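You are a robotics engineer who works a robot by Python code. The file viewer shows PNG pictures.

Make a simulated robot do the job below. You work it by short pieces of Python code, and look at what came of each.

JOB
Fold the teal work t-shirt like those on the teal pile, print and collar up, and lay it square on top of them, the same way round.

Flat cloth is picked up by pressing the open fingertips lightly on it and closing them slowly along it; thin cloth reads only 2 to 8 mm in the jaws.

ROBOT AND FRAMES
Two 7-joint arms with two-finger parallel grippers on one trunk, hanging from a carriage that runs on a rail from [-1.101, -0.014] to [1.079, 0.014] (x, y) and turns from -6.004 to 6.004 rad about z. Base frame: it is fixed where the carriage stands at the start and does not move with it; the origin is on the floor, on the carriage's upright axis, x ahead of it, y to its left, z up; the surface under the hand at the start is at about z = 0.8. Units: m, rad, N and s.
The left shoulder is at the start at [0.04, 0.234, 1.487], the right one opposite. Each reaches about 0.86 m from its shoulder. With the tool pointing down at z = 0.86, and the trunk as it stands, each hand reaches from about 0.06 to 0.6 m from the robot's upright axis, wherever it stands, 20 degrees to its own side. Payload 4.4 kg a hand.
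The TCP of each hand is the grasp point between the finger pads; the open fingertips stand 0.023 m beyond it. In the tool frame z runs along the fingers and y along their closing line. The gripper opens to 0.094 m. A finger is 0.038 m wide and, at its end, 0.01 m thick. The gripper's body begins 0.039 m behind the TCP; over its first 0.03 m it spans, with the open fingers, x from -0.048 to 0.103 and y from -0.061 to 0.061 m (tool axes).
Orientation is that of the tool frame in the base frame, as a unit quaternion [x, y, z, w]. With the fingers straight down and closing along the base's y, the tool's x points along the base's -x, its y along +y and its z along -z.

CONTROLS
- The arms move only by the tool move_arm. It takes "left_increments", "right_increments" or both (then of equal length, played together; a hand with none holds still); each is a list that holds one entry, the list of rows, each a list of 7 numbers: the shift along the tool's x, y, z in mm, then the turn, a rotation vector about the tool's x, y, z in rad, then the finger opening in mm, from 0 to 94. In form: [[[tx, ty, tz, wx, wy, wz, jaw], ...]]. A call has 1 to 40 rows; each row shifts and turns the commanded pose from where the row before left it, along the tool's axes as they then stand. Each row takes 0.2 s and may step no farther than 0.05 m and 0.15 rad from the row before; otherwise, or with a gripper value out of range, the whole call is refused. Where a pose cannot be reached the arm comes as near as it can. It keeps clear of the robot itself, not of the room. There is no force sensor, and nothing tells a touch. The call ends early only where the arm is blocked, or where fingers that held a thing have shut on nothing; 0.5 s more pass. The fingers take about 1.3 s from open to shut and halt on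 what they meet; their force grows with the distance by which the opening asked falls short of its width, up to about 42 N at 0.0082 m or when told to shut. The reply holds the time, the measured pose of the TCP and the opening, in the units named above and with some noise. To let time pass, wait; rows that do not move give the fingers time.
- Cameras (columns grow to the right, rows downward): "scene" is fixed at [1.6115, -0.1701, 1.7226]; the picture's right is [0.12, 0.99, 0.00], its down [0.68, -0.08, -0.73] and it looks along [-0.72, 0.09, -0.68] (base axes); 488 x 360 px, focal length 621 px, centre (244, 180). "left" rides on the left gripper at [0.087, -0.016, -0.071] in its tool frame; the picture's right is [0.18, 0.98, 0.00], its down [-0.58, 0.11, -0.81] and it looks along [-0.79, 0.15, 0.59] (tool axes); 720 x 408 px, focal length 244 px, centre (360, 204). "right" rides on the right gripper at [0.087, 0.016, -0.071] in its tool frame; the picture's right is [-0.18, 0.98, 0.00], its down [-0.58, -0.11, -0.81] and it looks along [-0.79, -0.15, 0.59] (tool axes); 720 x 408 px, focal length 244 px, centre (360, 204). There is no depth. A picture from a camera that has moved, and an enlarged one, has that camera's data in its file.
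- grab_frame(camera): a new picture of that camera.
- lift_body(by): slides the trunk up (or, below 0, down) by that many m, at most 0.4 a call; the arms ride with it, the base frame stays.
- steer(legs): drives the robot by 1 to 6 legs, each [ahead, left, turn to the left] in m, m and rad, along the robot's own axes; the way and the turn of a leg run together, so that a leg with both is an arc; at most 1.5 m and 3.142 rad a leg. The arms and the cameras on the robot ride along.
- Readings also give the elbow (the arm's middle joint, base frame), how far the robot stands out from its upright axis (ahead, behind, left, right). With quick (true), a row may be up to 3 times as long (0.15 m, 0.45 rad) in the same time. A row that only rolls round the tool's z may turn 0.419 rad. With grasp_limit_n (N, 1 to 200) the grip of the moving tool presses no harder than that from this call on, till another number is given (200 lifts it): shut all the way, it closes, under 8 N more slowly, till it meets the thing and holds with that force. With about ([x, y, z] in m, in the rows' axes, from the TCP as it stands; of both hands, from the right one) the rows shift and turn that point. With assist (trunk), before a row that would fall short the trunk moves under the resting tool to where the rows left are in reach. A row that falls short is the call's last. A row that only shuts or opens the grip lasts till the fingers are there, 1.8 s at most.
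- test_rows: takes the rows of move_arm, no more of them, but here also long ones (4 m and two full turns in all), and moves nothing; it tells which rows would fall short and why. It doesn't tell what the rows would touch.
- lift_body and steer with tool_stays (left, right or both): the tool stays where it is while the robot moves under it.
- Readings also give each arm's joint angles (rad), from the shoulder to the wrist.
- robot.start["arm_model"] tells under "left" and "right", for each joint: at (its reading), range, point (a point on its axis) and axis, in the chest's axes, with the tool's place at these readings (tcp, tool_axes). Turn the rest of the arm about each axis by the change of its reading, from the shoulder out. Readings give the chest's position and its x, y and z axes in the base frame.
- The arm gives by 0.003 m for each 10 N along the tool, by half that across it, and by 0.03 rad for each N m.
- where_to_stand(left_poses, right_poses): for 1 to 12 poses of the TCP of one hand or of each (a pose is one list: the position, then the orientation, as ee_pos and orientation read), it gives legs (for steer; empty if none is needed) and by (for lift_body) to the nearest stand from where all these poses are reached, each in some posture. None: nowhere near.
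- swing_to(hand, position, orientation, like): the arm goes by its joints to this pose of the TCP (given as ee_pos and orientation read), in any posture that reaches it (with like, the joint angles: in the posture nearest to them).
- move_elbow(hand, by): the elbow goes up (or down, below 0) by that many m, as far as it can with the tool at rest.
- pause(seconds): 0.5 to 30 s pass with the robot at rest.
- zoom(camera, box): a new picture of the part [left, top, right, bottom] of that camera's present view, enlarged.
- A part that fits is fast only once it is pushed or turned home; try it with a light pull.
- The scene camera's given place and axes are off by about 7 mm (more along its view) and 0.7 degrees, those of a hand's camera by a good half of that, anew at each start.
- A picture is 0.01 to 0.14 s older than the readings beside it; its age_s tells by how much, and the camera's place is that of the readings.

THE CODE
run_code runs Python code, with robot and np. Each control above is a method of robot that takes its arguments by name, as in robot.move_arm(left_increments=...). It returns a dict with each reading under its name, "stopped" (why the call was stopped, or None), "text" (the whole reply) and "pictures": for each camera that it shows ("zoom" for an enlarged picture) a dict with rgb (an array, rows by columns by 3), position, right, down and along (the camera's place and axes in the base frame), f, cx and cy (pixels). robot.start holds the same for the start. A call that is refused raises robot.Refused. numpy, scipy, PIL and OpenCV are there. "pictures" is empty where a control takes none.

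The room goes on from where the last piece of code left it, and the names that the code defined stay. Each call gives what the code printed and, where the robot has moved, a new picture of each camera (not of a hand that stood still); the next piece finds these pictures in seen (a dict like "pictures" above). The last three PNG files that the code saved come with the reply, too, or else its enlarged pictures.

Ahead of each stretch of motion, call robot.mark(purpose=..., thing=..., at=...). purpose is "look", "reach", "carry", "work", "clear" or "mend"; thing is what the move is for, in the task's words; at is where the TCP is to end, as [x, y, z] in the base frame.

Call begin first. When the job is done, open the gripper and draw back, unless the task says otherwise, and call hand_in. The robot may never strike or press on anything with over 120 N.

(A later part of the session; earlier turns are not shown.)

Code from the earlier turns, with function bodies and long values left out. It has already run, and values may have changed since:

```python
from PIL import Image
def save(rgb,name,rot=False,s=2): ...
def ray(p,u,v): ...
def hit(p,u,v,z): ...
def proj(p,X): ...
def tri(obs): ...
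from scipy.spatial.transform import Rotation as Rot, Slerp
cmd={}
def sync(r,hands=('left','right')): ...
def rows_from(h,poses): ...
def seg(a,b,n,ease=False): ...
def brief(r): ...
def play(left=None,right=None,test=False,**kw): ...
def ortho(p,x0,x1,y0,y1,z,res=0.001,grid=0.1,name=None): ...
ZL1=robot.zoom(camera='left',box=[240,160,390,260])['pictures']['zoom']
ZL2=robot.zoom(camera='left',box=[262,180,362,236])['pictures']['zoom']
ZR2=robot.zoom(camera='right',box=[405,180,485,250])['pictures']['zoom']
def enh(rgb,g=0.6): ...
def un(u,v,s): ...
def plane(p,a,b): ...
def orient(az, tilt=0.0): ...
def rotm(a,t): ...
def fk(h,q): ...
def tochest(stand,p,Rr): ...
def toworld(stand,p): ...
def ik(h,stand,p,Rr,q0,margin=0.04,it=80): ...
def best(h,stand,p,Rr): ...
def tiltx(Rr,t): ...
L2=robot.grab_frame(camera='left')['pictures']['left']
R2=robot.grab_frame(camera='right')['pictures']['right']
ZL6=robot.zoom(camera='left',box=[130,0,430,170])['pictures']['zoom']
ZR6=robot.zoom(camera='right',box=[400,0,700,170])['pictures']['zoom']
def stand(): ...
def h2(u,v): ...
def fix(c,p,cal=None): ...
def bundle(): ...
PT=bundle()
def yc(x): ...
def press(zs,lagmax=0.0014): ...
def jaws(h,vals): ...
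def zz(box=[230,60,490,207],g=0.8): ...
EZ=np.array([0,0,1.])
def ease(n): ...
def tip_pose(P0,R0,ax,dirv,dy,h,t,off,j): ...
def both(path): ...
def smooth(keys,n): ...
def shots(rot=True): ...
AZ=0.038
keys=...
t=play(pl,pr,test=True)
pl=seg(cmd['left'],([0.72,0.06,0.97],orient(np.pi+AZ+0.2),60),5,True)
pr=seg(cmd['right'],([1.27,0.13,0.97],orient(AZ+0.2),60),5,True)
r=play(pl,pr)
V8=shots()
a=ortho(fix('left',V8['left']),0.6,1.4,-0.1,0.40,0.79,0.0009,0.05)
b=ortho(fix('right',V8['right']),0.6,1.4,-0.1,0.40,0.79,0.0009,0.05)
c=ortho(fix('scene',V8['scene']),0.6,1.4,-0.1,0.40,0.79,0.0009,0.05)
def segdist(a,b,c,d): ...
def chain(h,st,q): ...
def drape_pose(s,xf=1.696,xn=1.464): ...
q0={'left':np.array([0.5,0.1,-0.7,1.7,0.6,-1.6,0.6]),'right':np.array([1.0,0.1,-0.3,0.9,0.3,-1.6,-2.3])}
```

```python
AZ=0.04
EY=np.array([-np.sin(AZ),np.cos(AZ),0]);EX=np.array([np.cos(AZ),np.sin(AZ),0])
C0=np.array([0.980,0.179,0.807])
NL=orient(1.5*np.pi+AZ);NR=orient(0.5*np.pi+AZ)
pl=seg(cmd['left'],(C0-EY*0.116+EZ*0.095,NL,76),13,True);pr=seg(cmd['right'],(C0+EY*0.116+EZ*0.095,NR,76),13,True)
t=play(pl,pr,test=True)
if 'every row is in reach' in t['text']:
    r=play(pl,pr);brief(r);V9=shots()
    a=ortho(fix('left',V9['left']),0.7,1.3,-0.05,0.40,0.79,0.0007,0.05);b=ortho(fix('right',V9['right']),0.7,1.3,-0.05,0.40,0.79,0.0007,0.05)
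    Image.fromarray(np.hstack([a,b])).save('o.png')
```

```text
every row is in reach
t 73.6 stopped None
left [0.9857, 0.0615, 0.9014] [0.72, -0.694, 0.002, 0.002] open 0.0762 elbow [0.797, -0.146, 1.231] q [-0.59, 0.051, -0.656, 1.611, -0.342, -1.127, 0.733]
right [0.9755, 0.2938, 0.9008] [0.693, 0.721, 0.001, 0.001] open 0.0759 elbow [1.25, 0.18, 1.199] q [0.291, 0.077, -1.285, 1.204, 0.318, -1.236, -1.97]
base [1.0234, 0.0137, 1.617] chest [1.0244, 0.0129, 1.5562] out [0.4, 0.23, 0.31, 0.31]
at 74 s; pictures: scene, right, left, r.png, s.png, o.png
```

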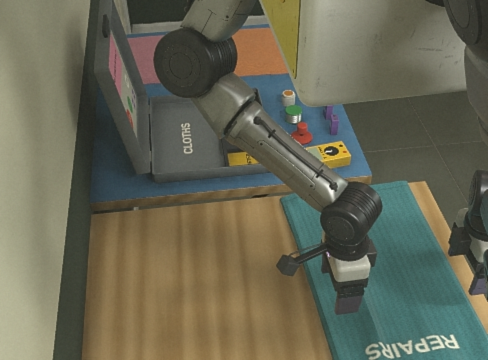

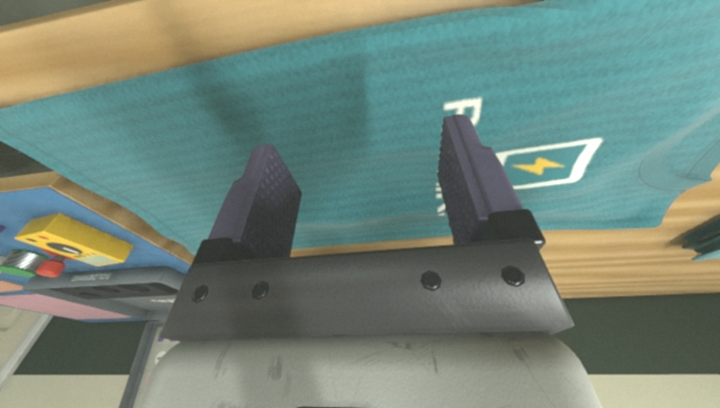

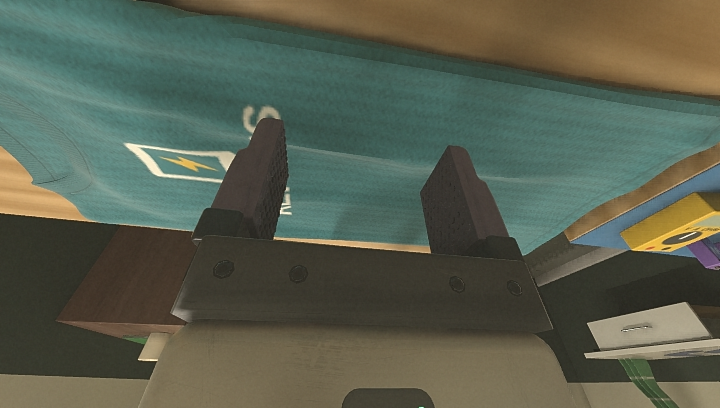

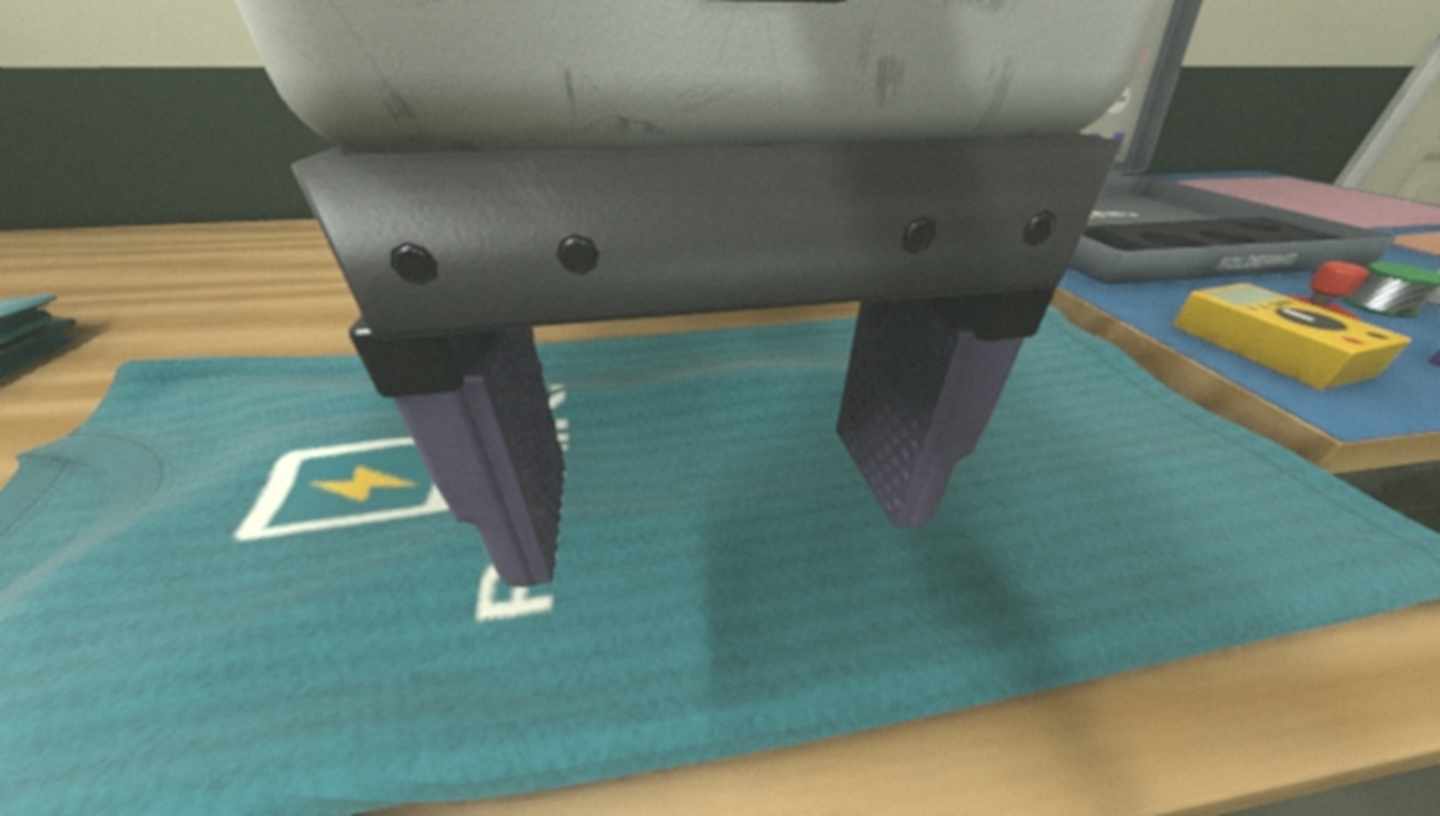

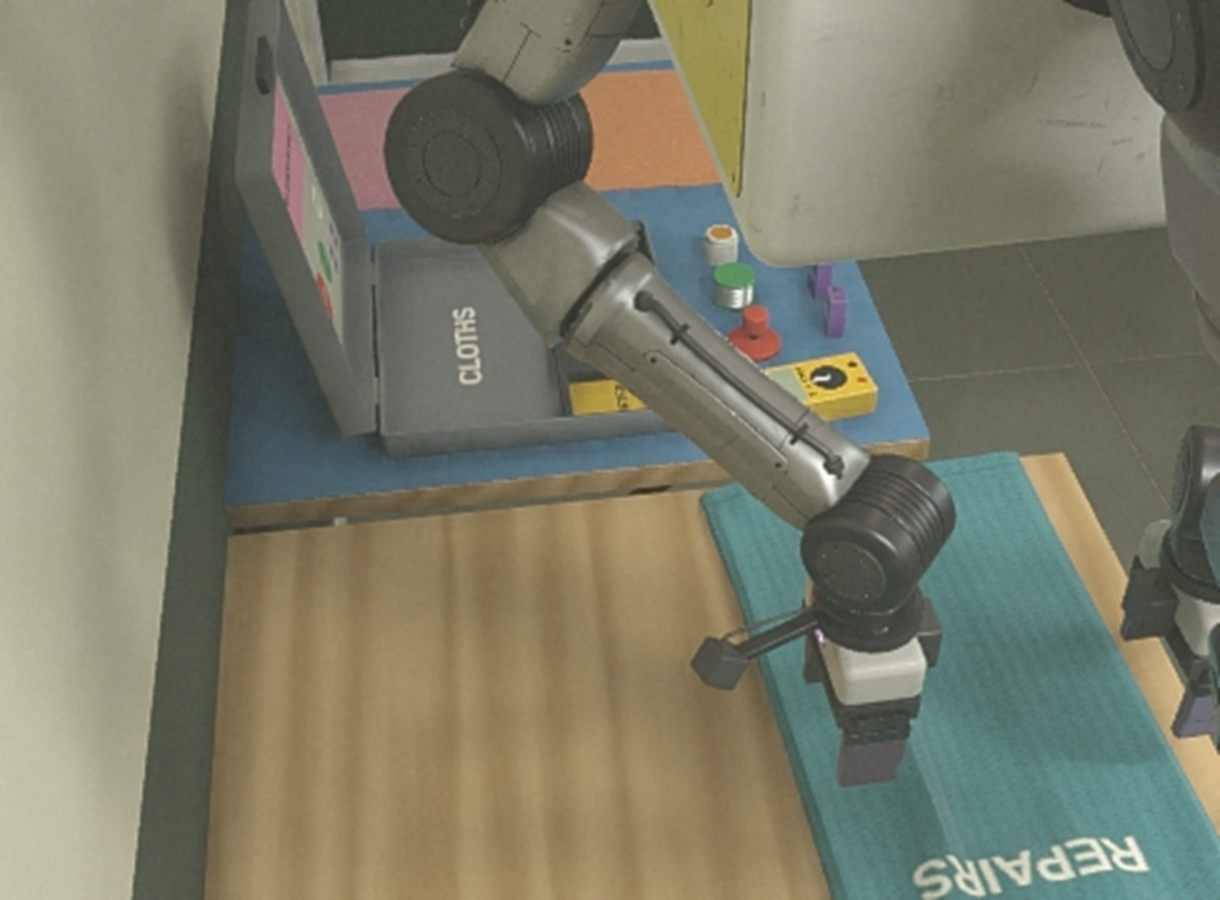

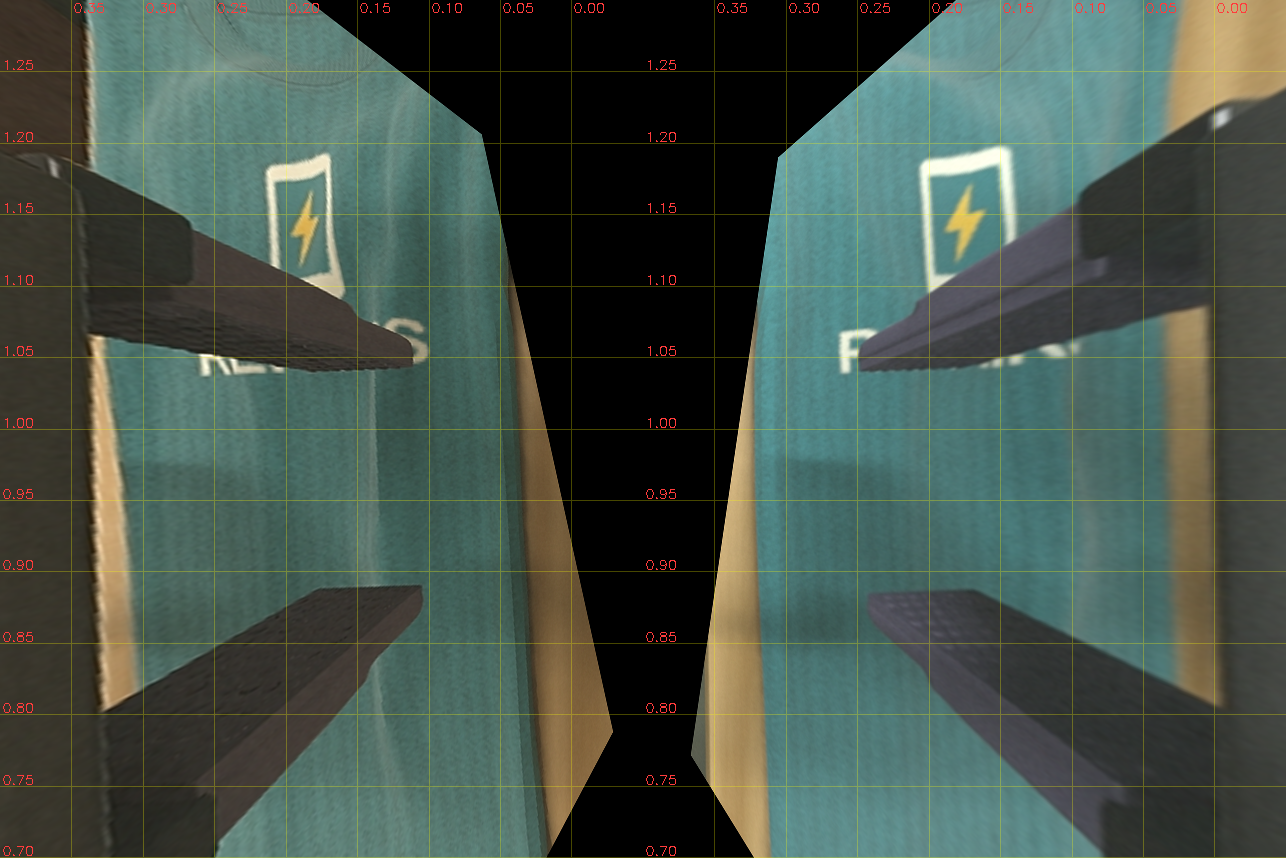

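```python
r=robot.lift_body(by=-0.055);sync(r)
A0=C0-EY*0.117;B0=C0+EY*0.117
def at(z,j=76): 
    return (np.r_[A0[:2],z],NL,j),(np.r_[B0[:2],z],NR,j)
pl=seg(cmd['left'],at(0.814)[0],3)+[at(0.809)[0],at(0.806)[0]];pr=seg(cmd['right'],at(0.814)[1],3)+[at(0.809)[1],at(0.806)[1]]
t=play(pl,pr,test=True)
if 'every row is in reach' in t['text']:
    r=play(pl,pr);brief(r);_=zz([200,50,520,231])
```

```text
every row is in reach
t 76.3 stopped None
left [0.9856, 0.0628, 0.807] [0.722, -0.692, -0.002, -0.002] open 0.0762 elbow [0.804, -0.126, 1.166] q [-0.531, 0.031, -0.651, 1.44, -0.346, -1.011, 0.775]
right [0.9747, 0.2961, 0.8078] [0.693, 0.721, 0.0, 0.001] open 0.0759 elbow [1.224, 0.178, 1.145] q [0.288, 0.007, -1.274, 0.995, 0.314, -1.098, -2.021]
base [1.0234, 0.0137, 1.617] chest [1.0244, 0.013, 1.5017] out [0.4, 0.21, 0.3, 0.3]
at 76 s; pictures: scene, right, left, zl.png, zr.png
```

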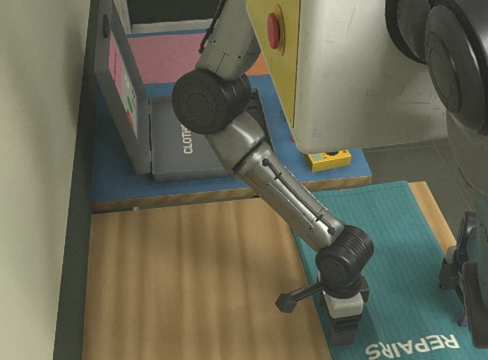

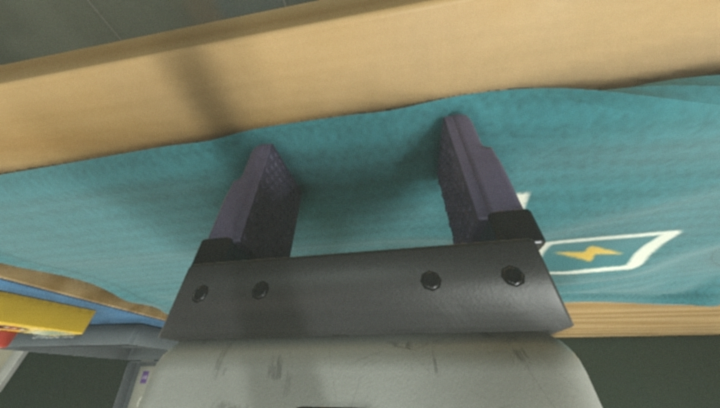

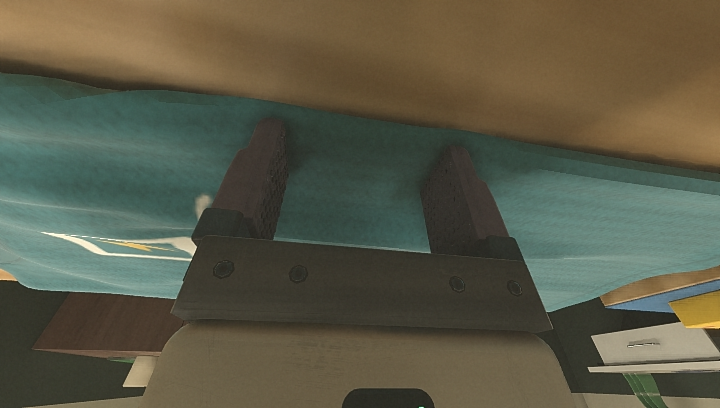

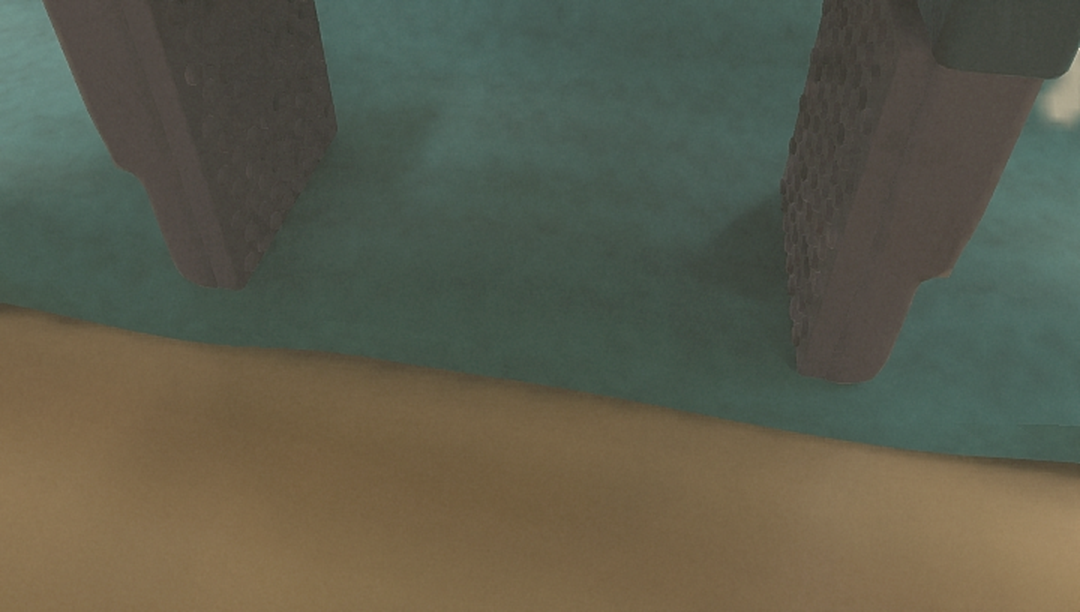

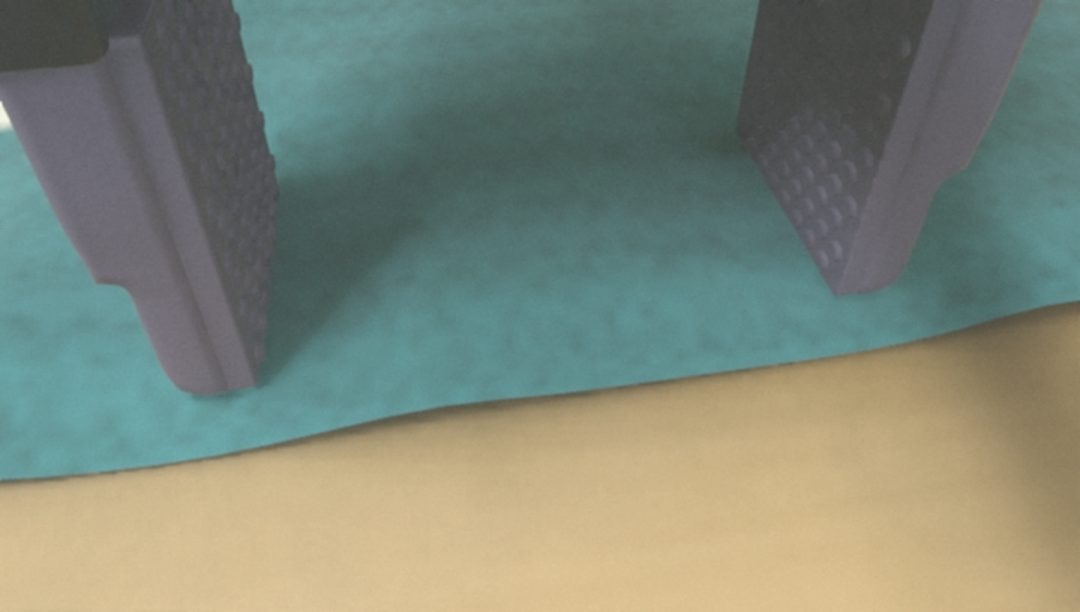

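```python
vals=[68,60,52,44,36,28,20,12,0]
pl=[(np.r_[A0[:2],0.8053],NL,v) for v in vals];pr=[(np.r_[B0[:2],0.806],NR,v) for v in vals]
r=play(pl,pr);brief(r);_=zz([250,50,470,175],0.65)
save(enh(robot.grab_frame(camera='scene')['pictures']['scene']['rgb'],0.8),'s.png',False,2.5)
```

```text
t 81.5 stopped None
left [0.9847, 0.0645, 0.8079] [0.722, -0.692, -0.004, -0.005] open 0.0066 elbow [0.803, -0.126, 1.166] q [-0.532, 0.031, -0.649, 1.445, -0.349, -1.009, 0.775]
right [0.9728, 0.297, 0.809] [0.691, 0.723, -0.004, -0.002] open 0.0083 elbow [1.225, 0.178, 1.145] q [0.29, 0.009, -1.272, 1.002, 0.323, -1.094, -2.03]
base [1.0234, 0.0137, 1.617] chest [1.024, 0.0133, 1.5016] out [0.4, 0.21, 0.31, 0.3]
at 82 s; pictures: scene, right, left, zl.png, zr.png, s.png
```

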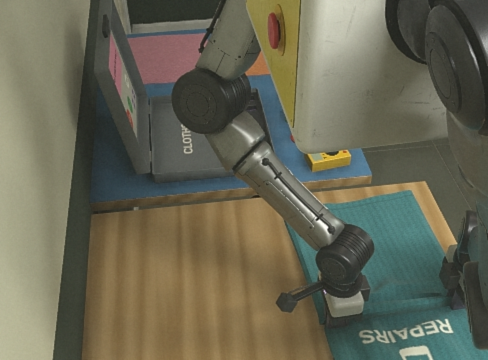

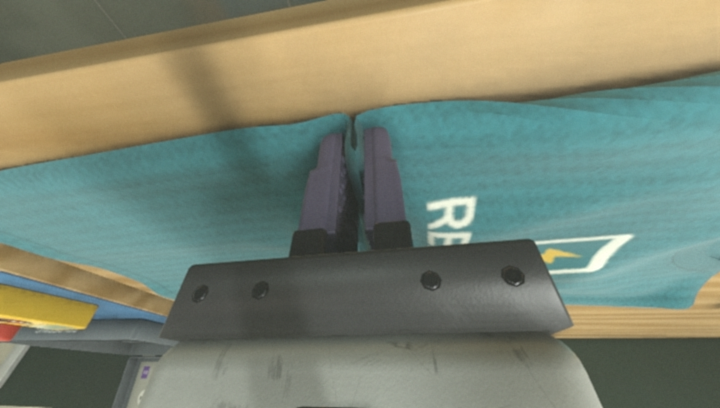

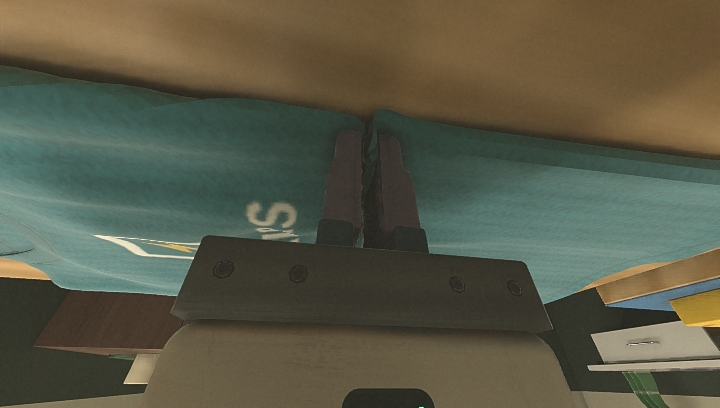

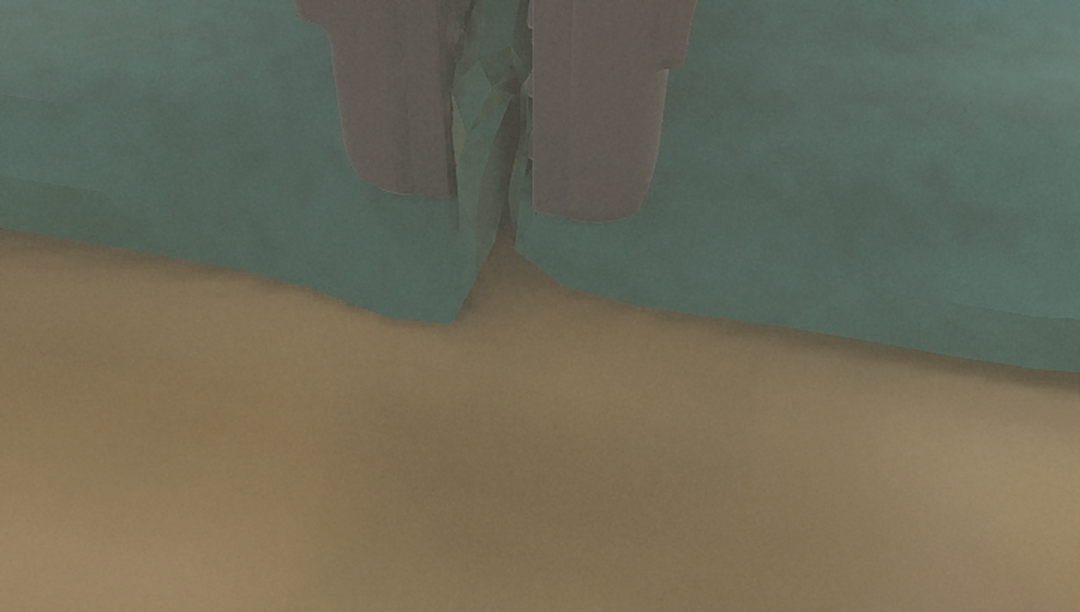

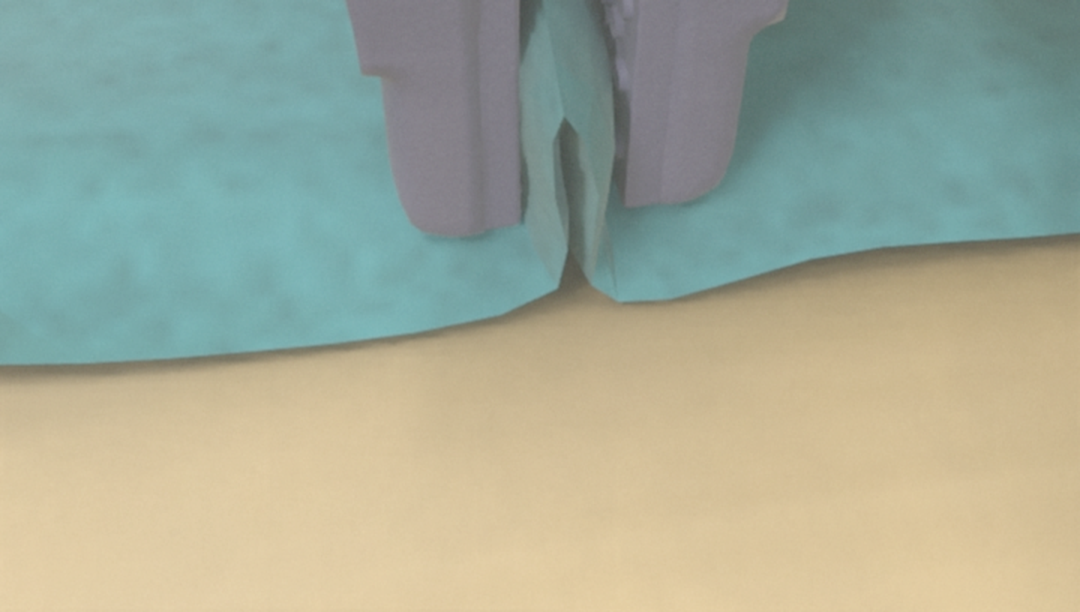

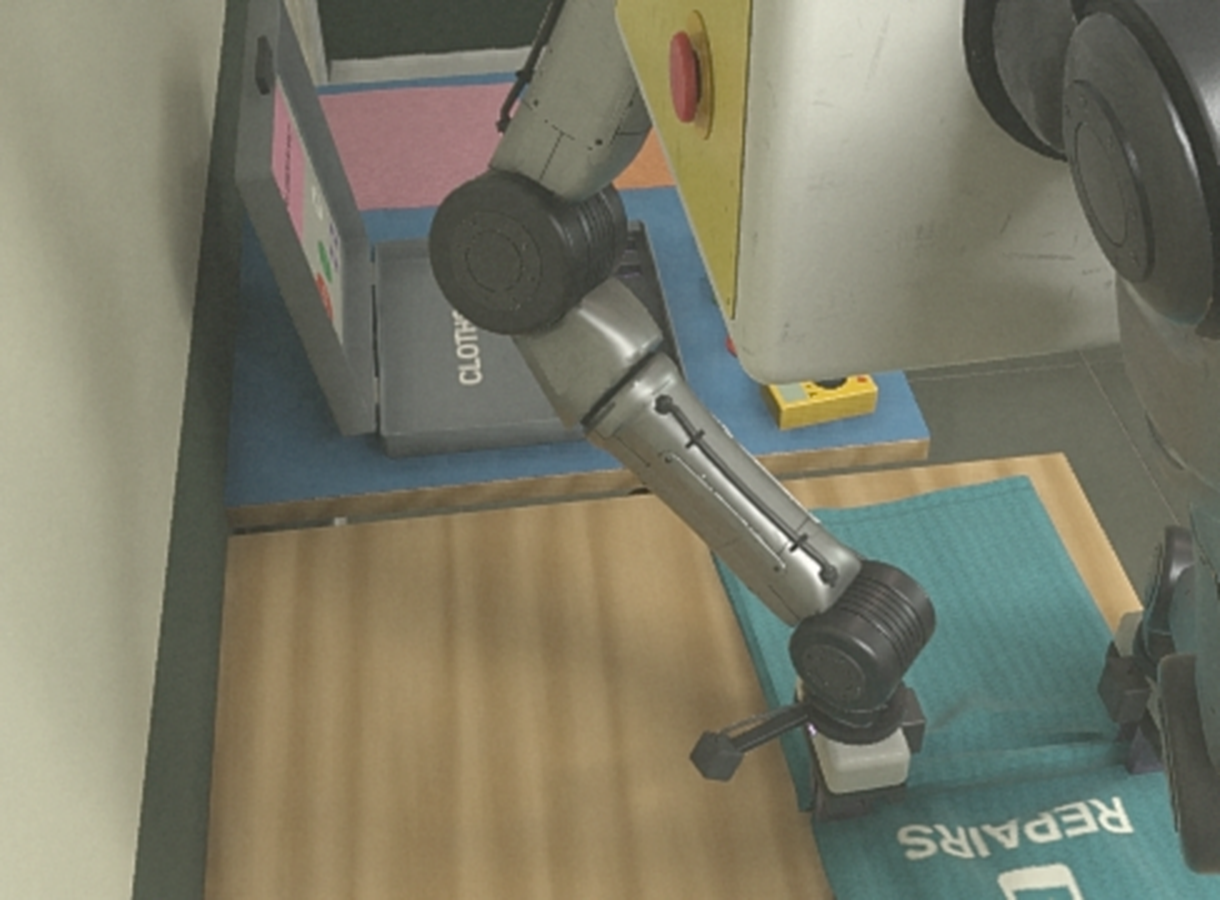

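```python
robot.mark(purpose='work',thing='teal t-shirt: fold it in half by lifting its middle',at=[0.99,0.297,1.17])
r=robot.lift_body(by=0.129);sync(r);cmd['left'][2]=cmd['right'][2]=0.0;brief(r)
pl=seg(cmd['left'],(np.r_[A0[:2],1.17]+EX*0.015-EY*0.001,NL,0),14,True);pr=seg(cmd['right'],(np.r_[B0[:2],1.17]+EX*0.015+EY*0.001,NR,0),14,True)
t=play(pl,pr,test=True)
V10=shots()
```

```text
t 83.7 stopped None
left [0.9854, 0.0627, 0.9331] [0.722, -0.691, -0.002, -0.004] open 0.0066 elbow [0.803, -0.124, 1.293] q [-0.525, 0.033, -0.653, 1.431, -0.344, -1.002, 0.782]
right [0.9753, 0.2958, 0.9343] [0.691, 0.723, -0.002, 0.002] open 0.0073 elbow [1.223, 0.178, 1.273] q [0.288, 0.005, -1.271, 0.986, 0.318, -1.091, -2.032]
base [1.0234, 0.0137, 1.617] chest [1.0244, 0.0129, 1.6301] out [0.4, 0.21, 0.31, 0.3]
every row is in reach
at 84 s; pictures: scene, right, left, l.png, r.png, s.png
```

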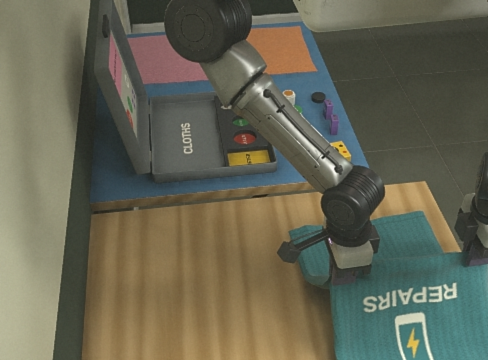

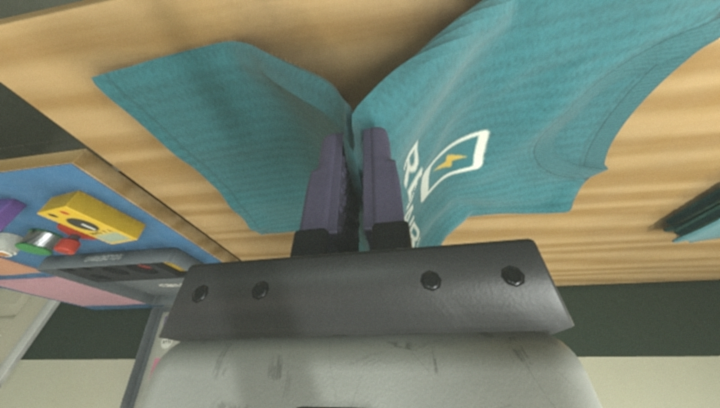

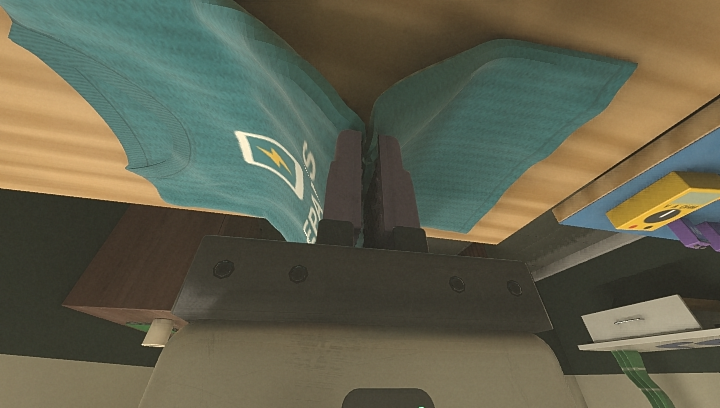

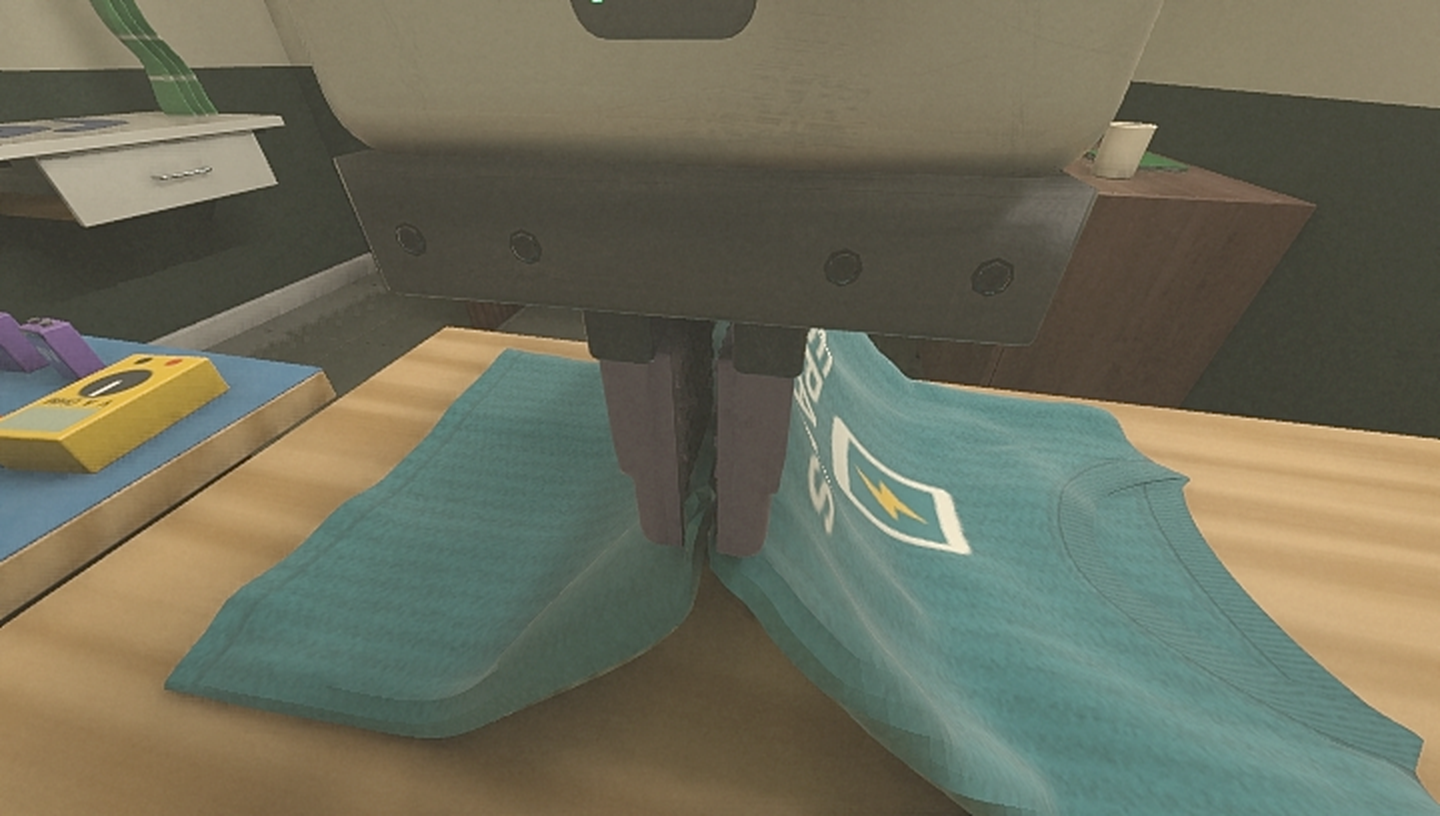

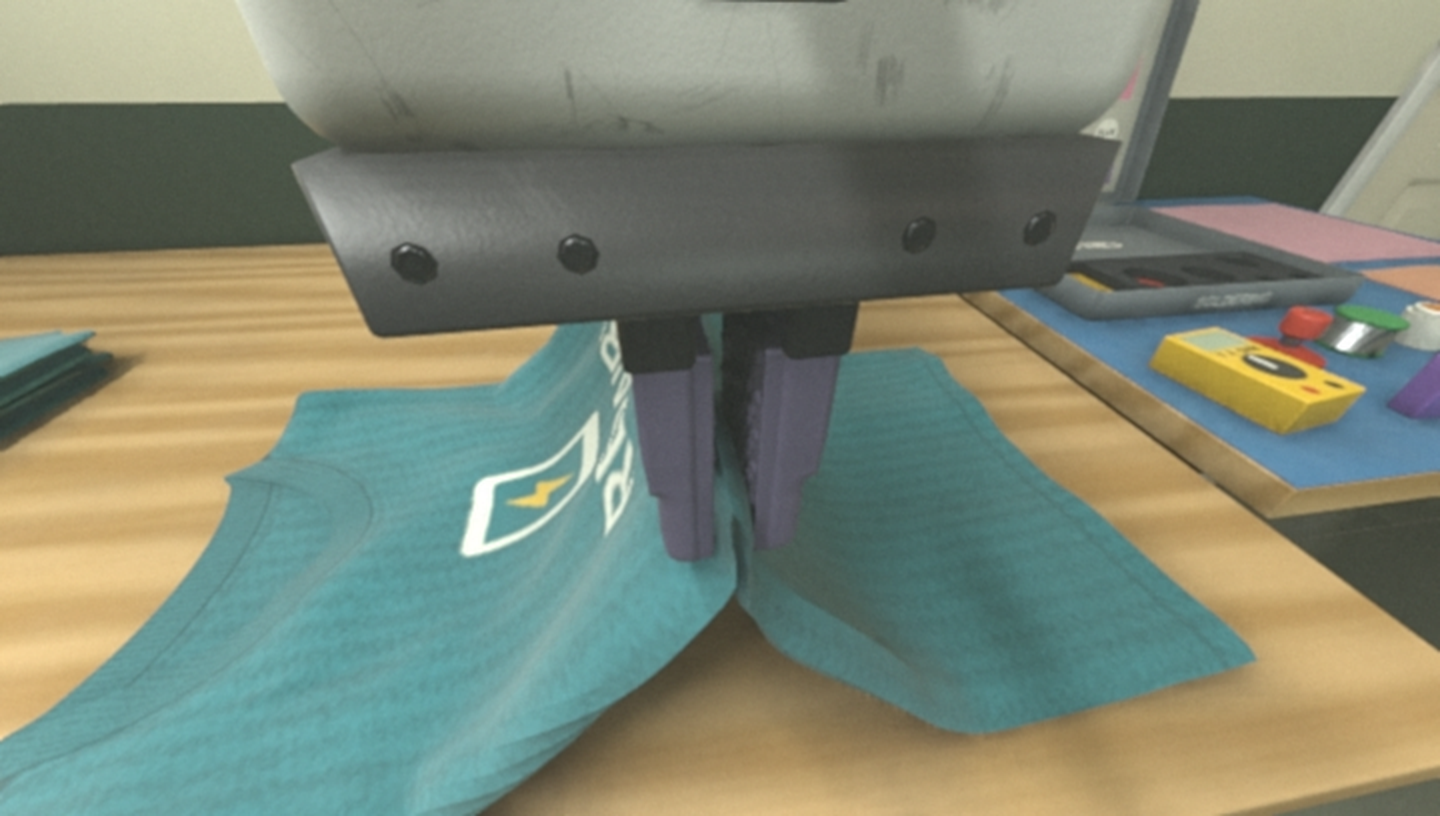

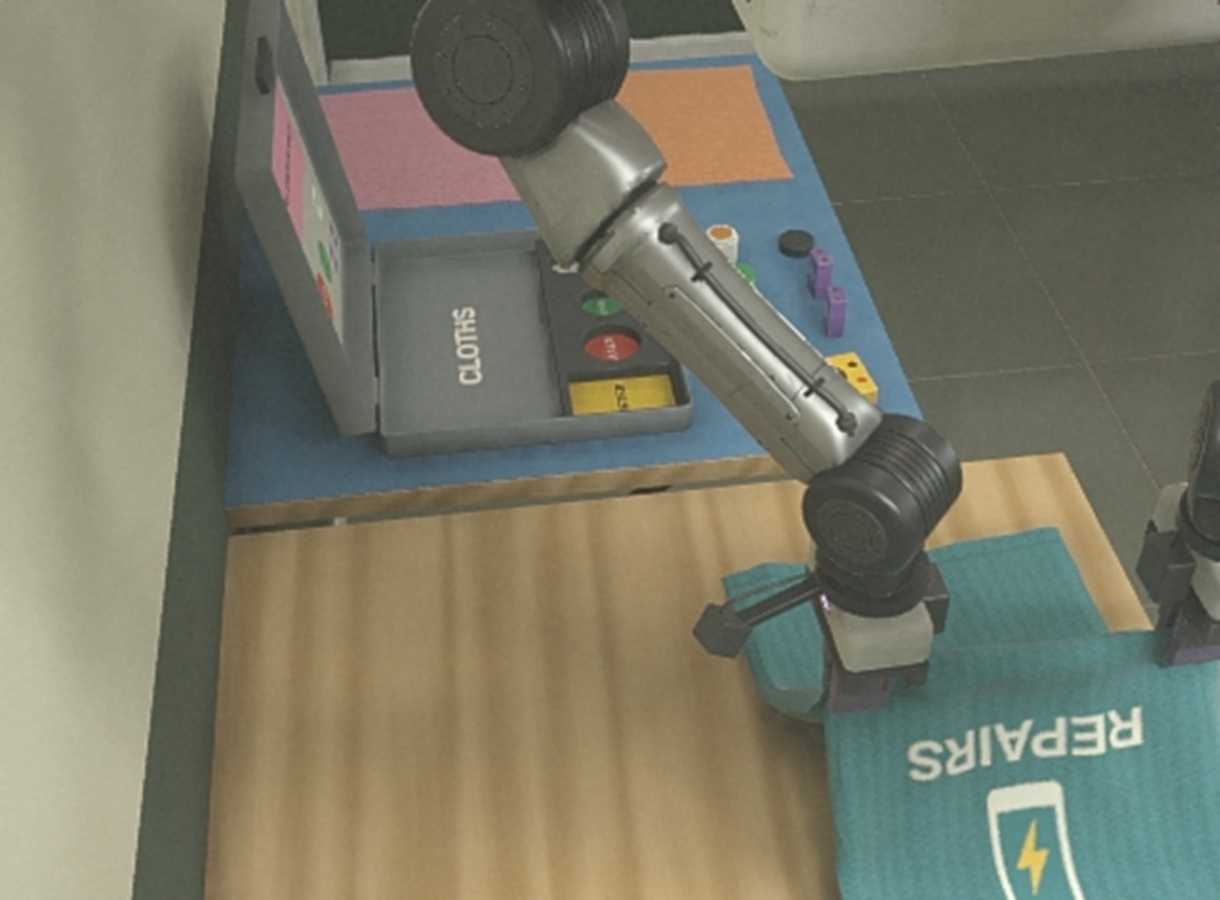

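```python
r=play(pl,pr);brief(r);V11=shots()
```

```text
t 87.3 stopped None
left [0.9998, 0.0617, 1.1696] [0.72, -0.694, -0.001, 0.001] open 0.0066 elbow [0.81, -0.204, 1.346] q [-0.773, 0.033, -0.794, 2.231, -0.506, -1.611, 0.613]
right [0.9908, 0.2966, 1.1702] [0.694, 0.72, 0.002, -0.003] open 0.0073 elbow [1.301, 0.204, 1.284] q [0.347, 0.215, -1.196, 1.894, 0.407, -1.803, -1.857]
base [1.0234, 0.0137, 1.617] chest [1.0244, 0.0129, 1.6299] out [0.4, 0.29, 0.31, 0.35]
at 87 s; pictures: scene, right, left, l.png, r.png, s.png
```

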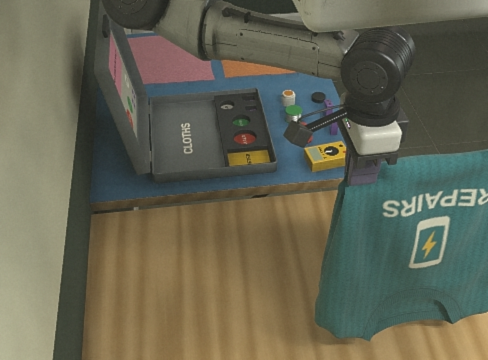

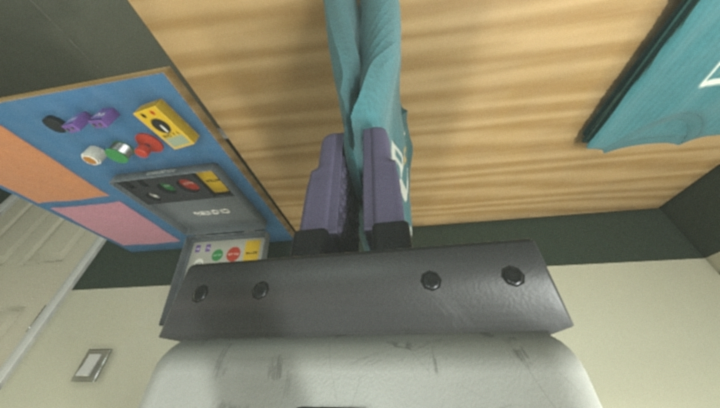

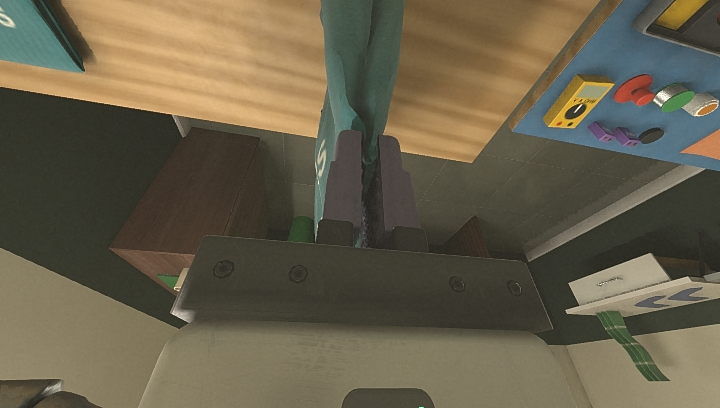

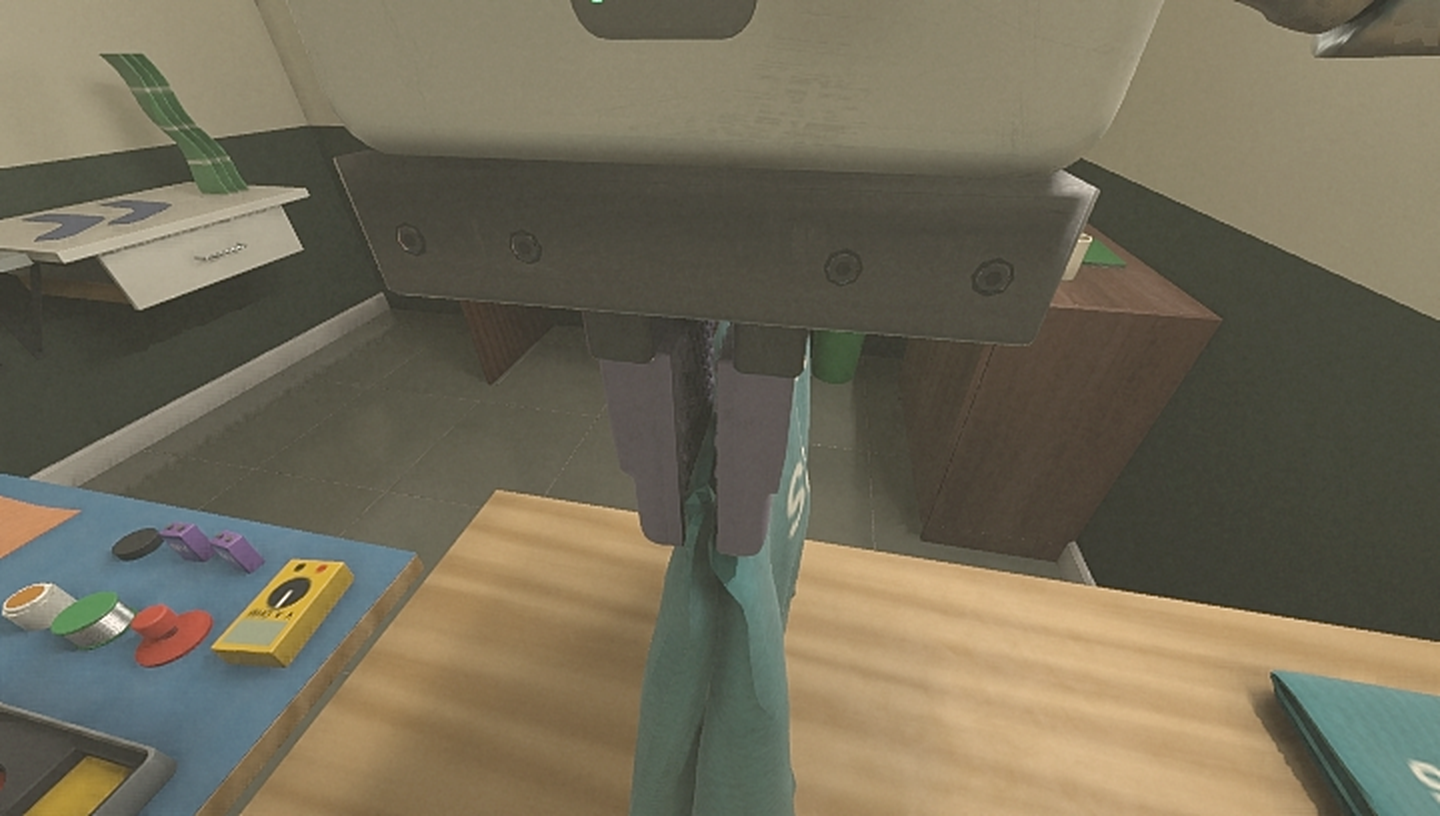

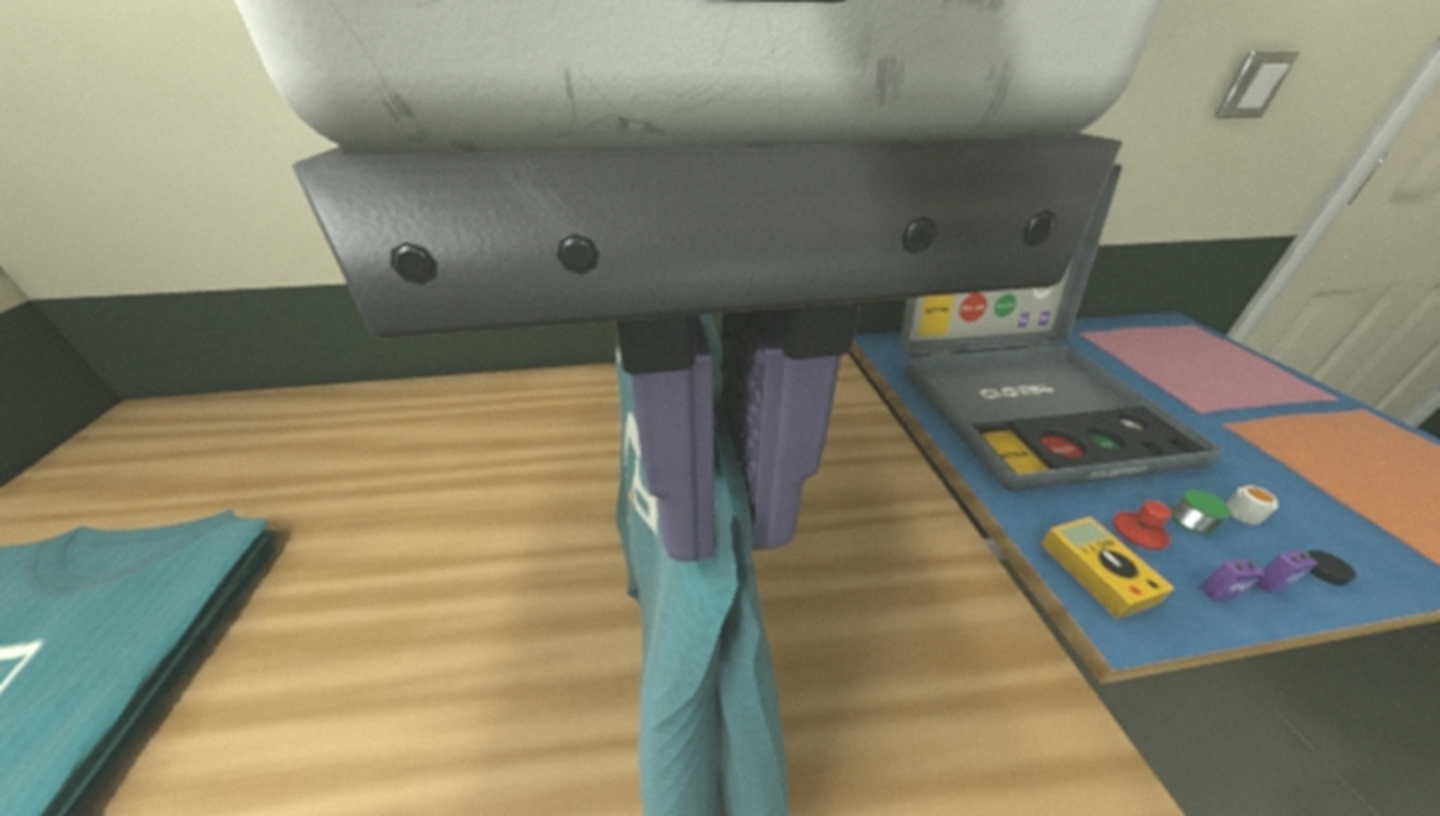

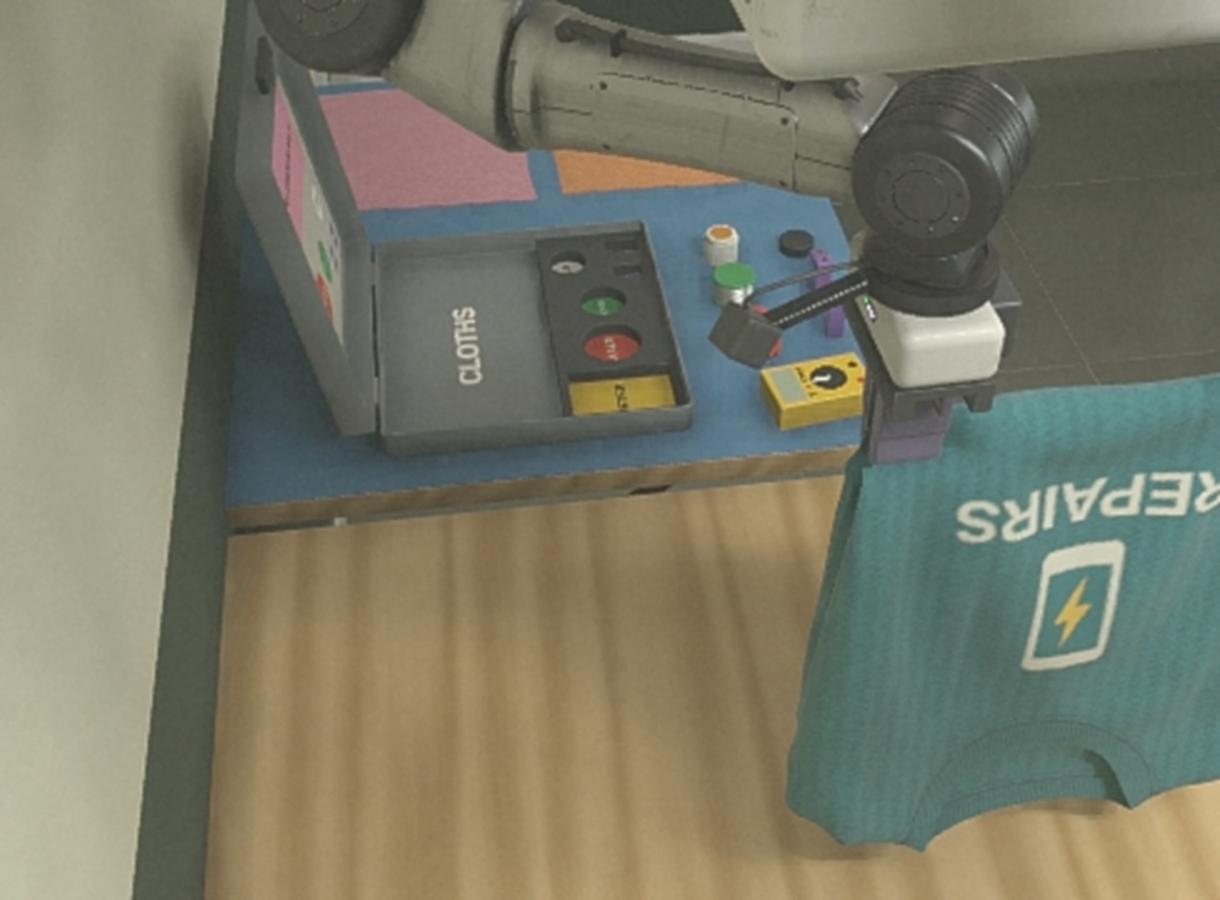

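```python
Sf=fix('scene',V11['scene'])
def hitx(p,u,v,x):
    o,d=ray(p,u,v);return o+d*(x-o[0])/d[0]
ZS=robot.zoom(camera='scene',box=[290,170,488,360])['pictures']['zoom'];save(enh(ZS['rgb'],0.7),'zs.png',False,2.5)
for n,(u,v) in dict(neck1=(920,850),neck2=(1132,808),corner=(788,800),top=(850,462),mid=(815,620),corner2=(842,845)).items():
    print(n,[hitx(Sf,u/2.5,v/2.5,x) for x in(1.0,1.025)])
Lf=fix('left',V11['left']);Rf=fix('right',V11['right'])
print('pile near fold corner',tri([(Lf,*un(1272,673,2)),(fix('left',ZL2),*un(114,430,2))]))
print('pile near shoulder',tri([(Rf,*un(266,520,2)),(fix('right',ZR2),*un(845,574,2))]))
print('pile near neck',tri([(Rf,*un(230,512,2)),(fix('right',ZR2),*un(993,460,2))]))
print('pile far shoulder',tri([(fix('left',ZL6),*un(1008,360,2)),(fix('right',ZR6),*un(1268,311,2))]))
print('pile far fold corner',tri([(fix('left',ZL6),*un(288,249,2)),(fix('right',ZR6),*un(470,438,2))]))
print('pile far neck',PT['p_neckfar'])
a=ortho(fix('left',ZL6),1.38,1.80,-0.15,0.36,0.81,0.0007,0.05);b=ortho(fix('left',ZL1),1.38,1.80,-0.15,0.36,0.81,0.0007,0.05)
Image.fromarray(np.hstack([a,b])).save('o.png')
```

```text
neck1 [array([1.    , 0.1256, 0.7413]), array([1.025 , 0.1134, 0.7816])]
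neck2 [array([1.    , 0.2805, 0.7664]), array([1.025 , 0.262 , 0.8057])]
corner [array([1.    , 0.0215, 0.8219]), array([1.025 , 0.0136, 0.8589])]
top [array([1.    , 0.0332, 1.1389]), array([1.025 , 0.0248, 1.1629])]
mid [array([1.    , 0.0246, 1.0085]), array([1.025 , 0.0166, 1.0378])]
corner2 [array([1.    , 0.0657, 0.7589]), array([1.025 , 0.056 , 0.7985])]
pile near fold corner (array([1.4421, 0.2741, 0.8093]), [array([-0.2,  0.2]), array([-0.3, -1.1])])
pile near shoulder (array([ 1.4415, -0.0436,  0.8156]), [array([-0.7, -0.4]), array([-0.4,  3. ])])
pile near neck (array([ 1.509 , -0.0804,  0.8   ]), [array([0.3, 0.2]), array([-0.1, -1.3])])
pile far shoulder (array([ 1.7104, -0.0411,  0.8176]), [array([ 0. , -0.1]), array([-0.1,  0.2])])
pile far fold corner (array([1.7105, 0.2738, 0.8094]), [array([-0.3,  1.6]), array([ 0.3, -1.9])])
pile far neck [ 1.6498 -0.0775  0.8034]
at 88 s; pictures: zs.png, o.png
```

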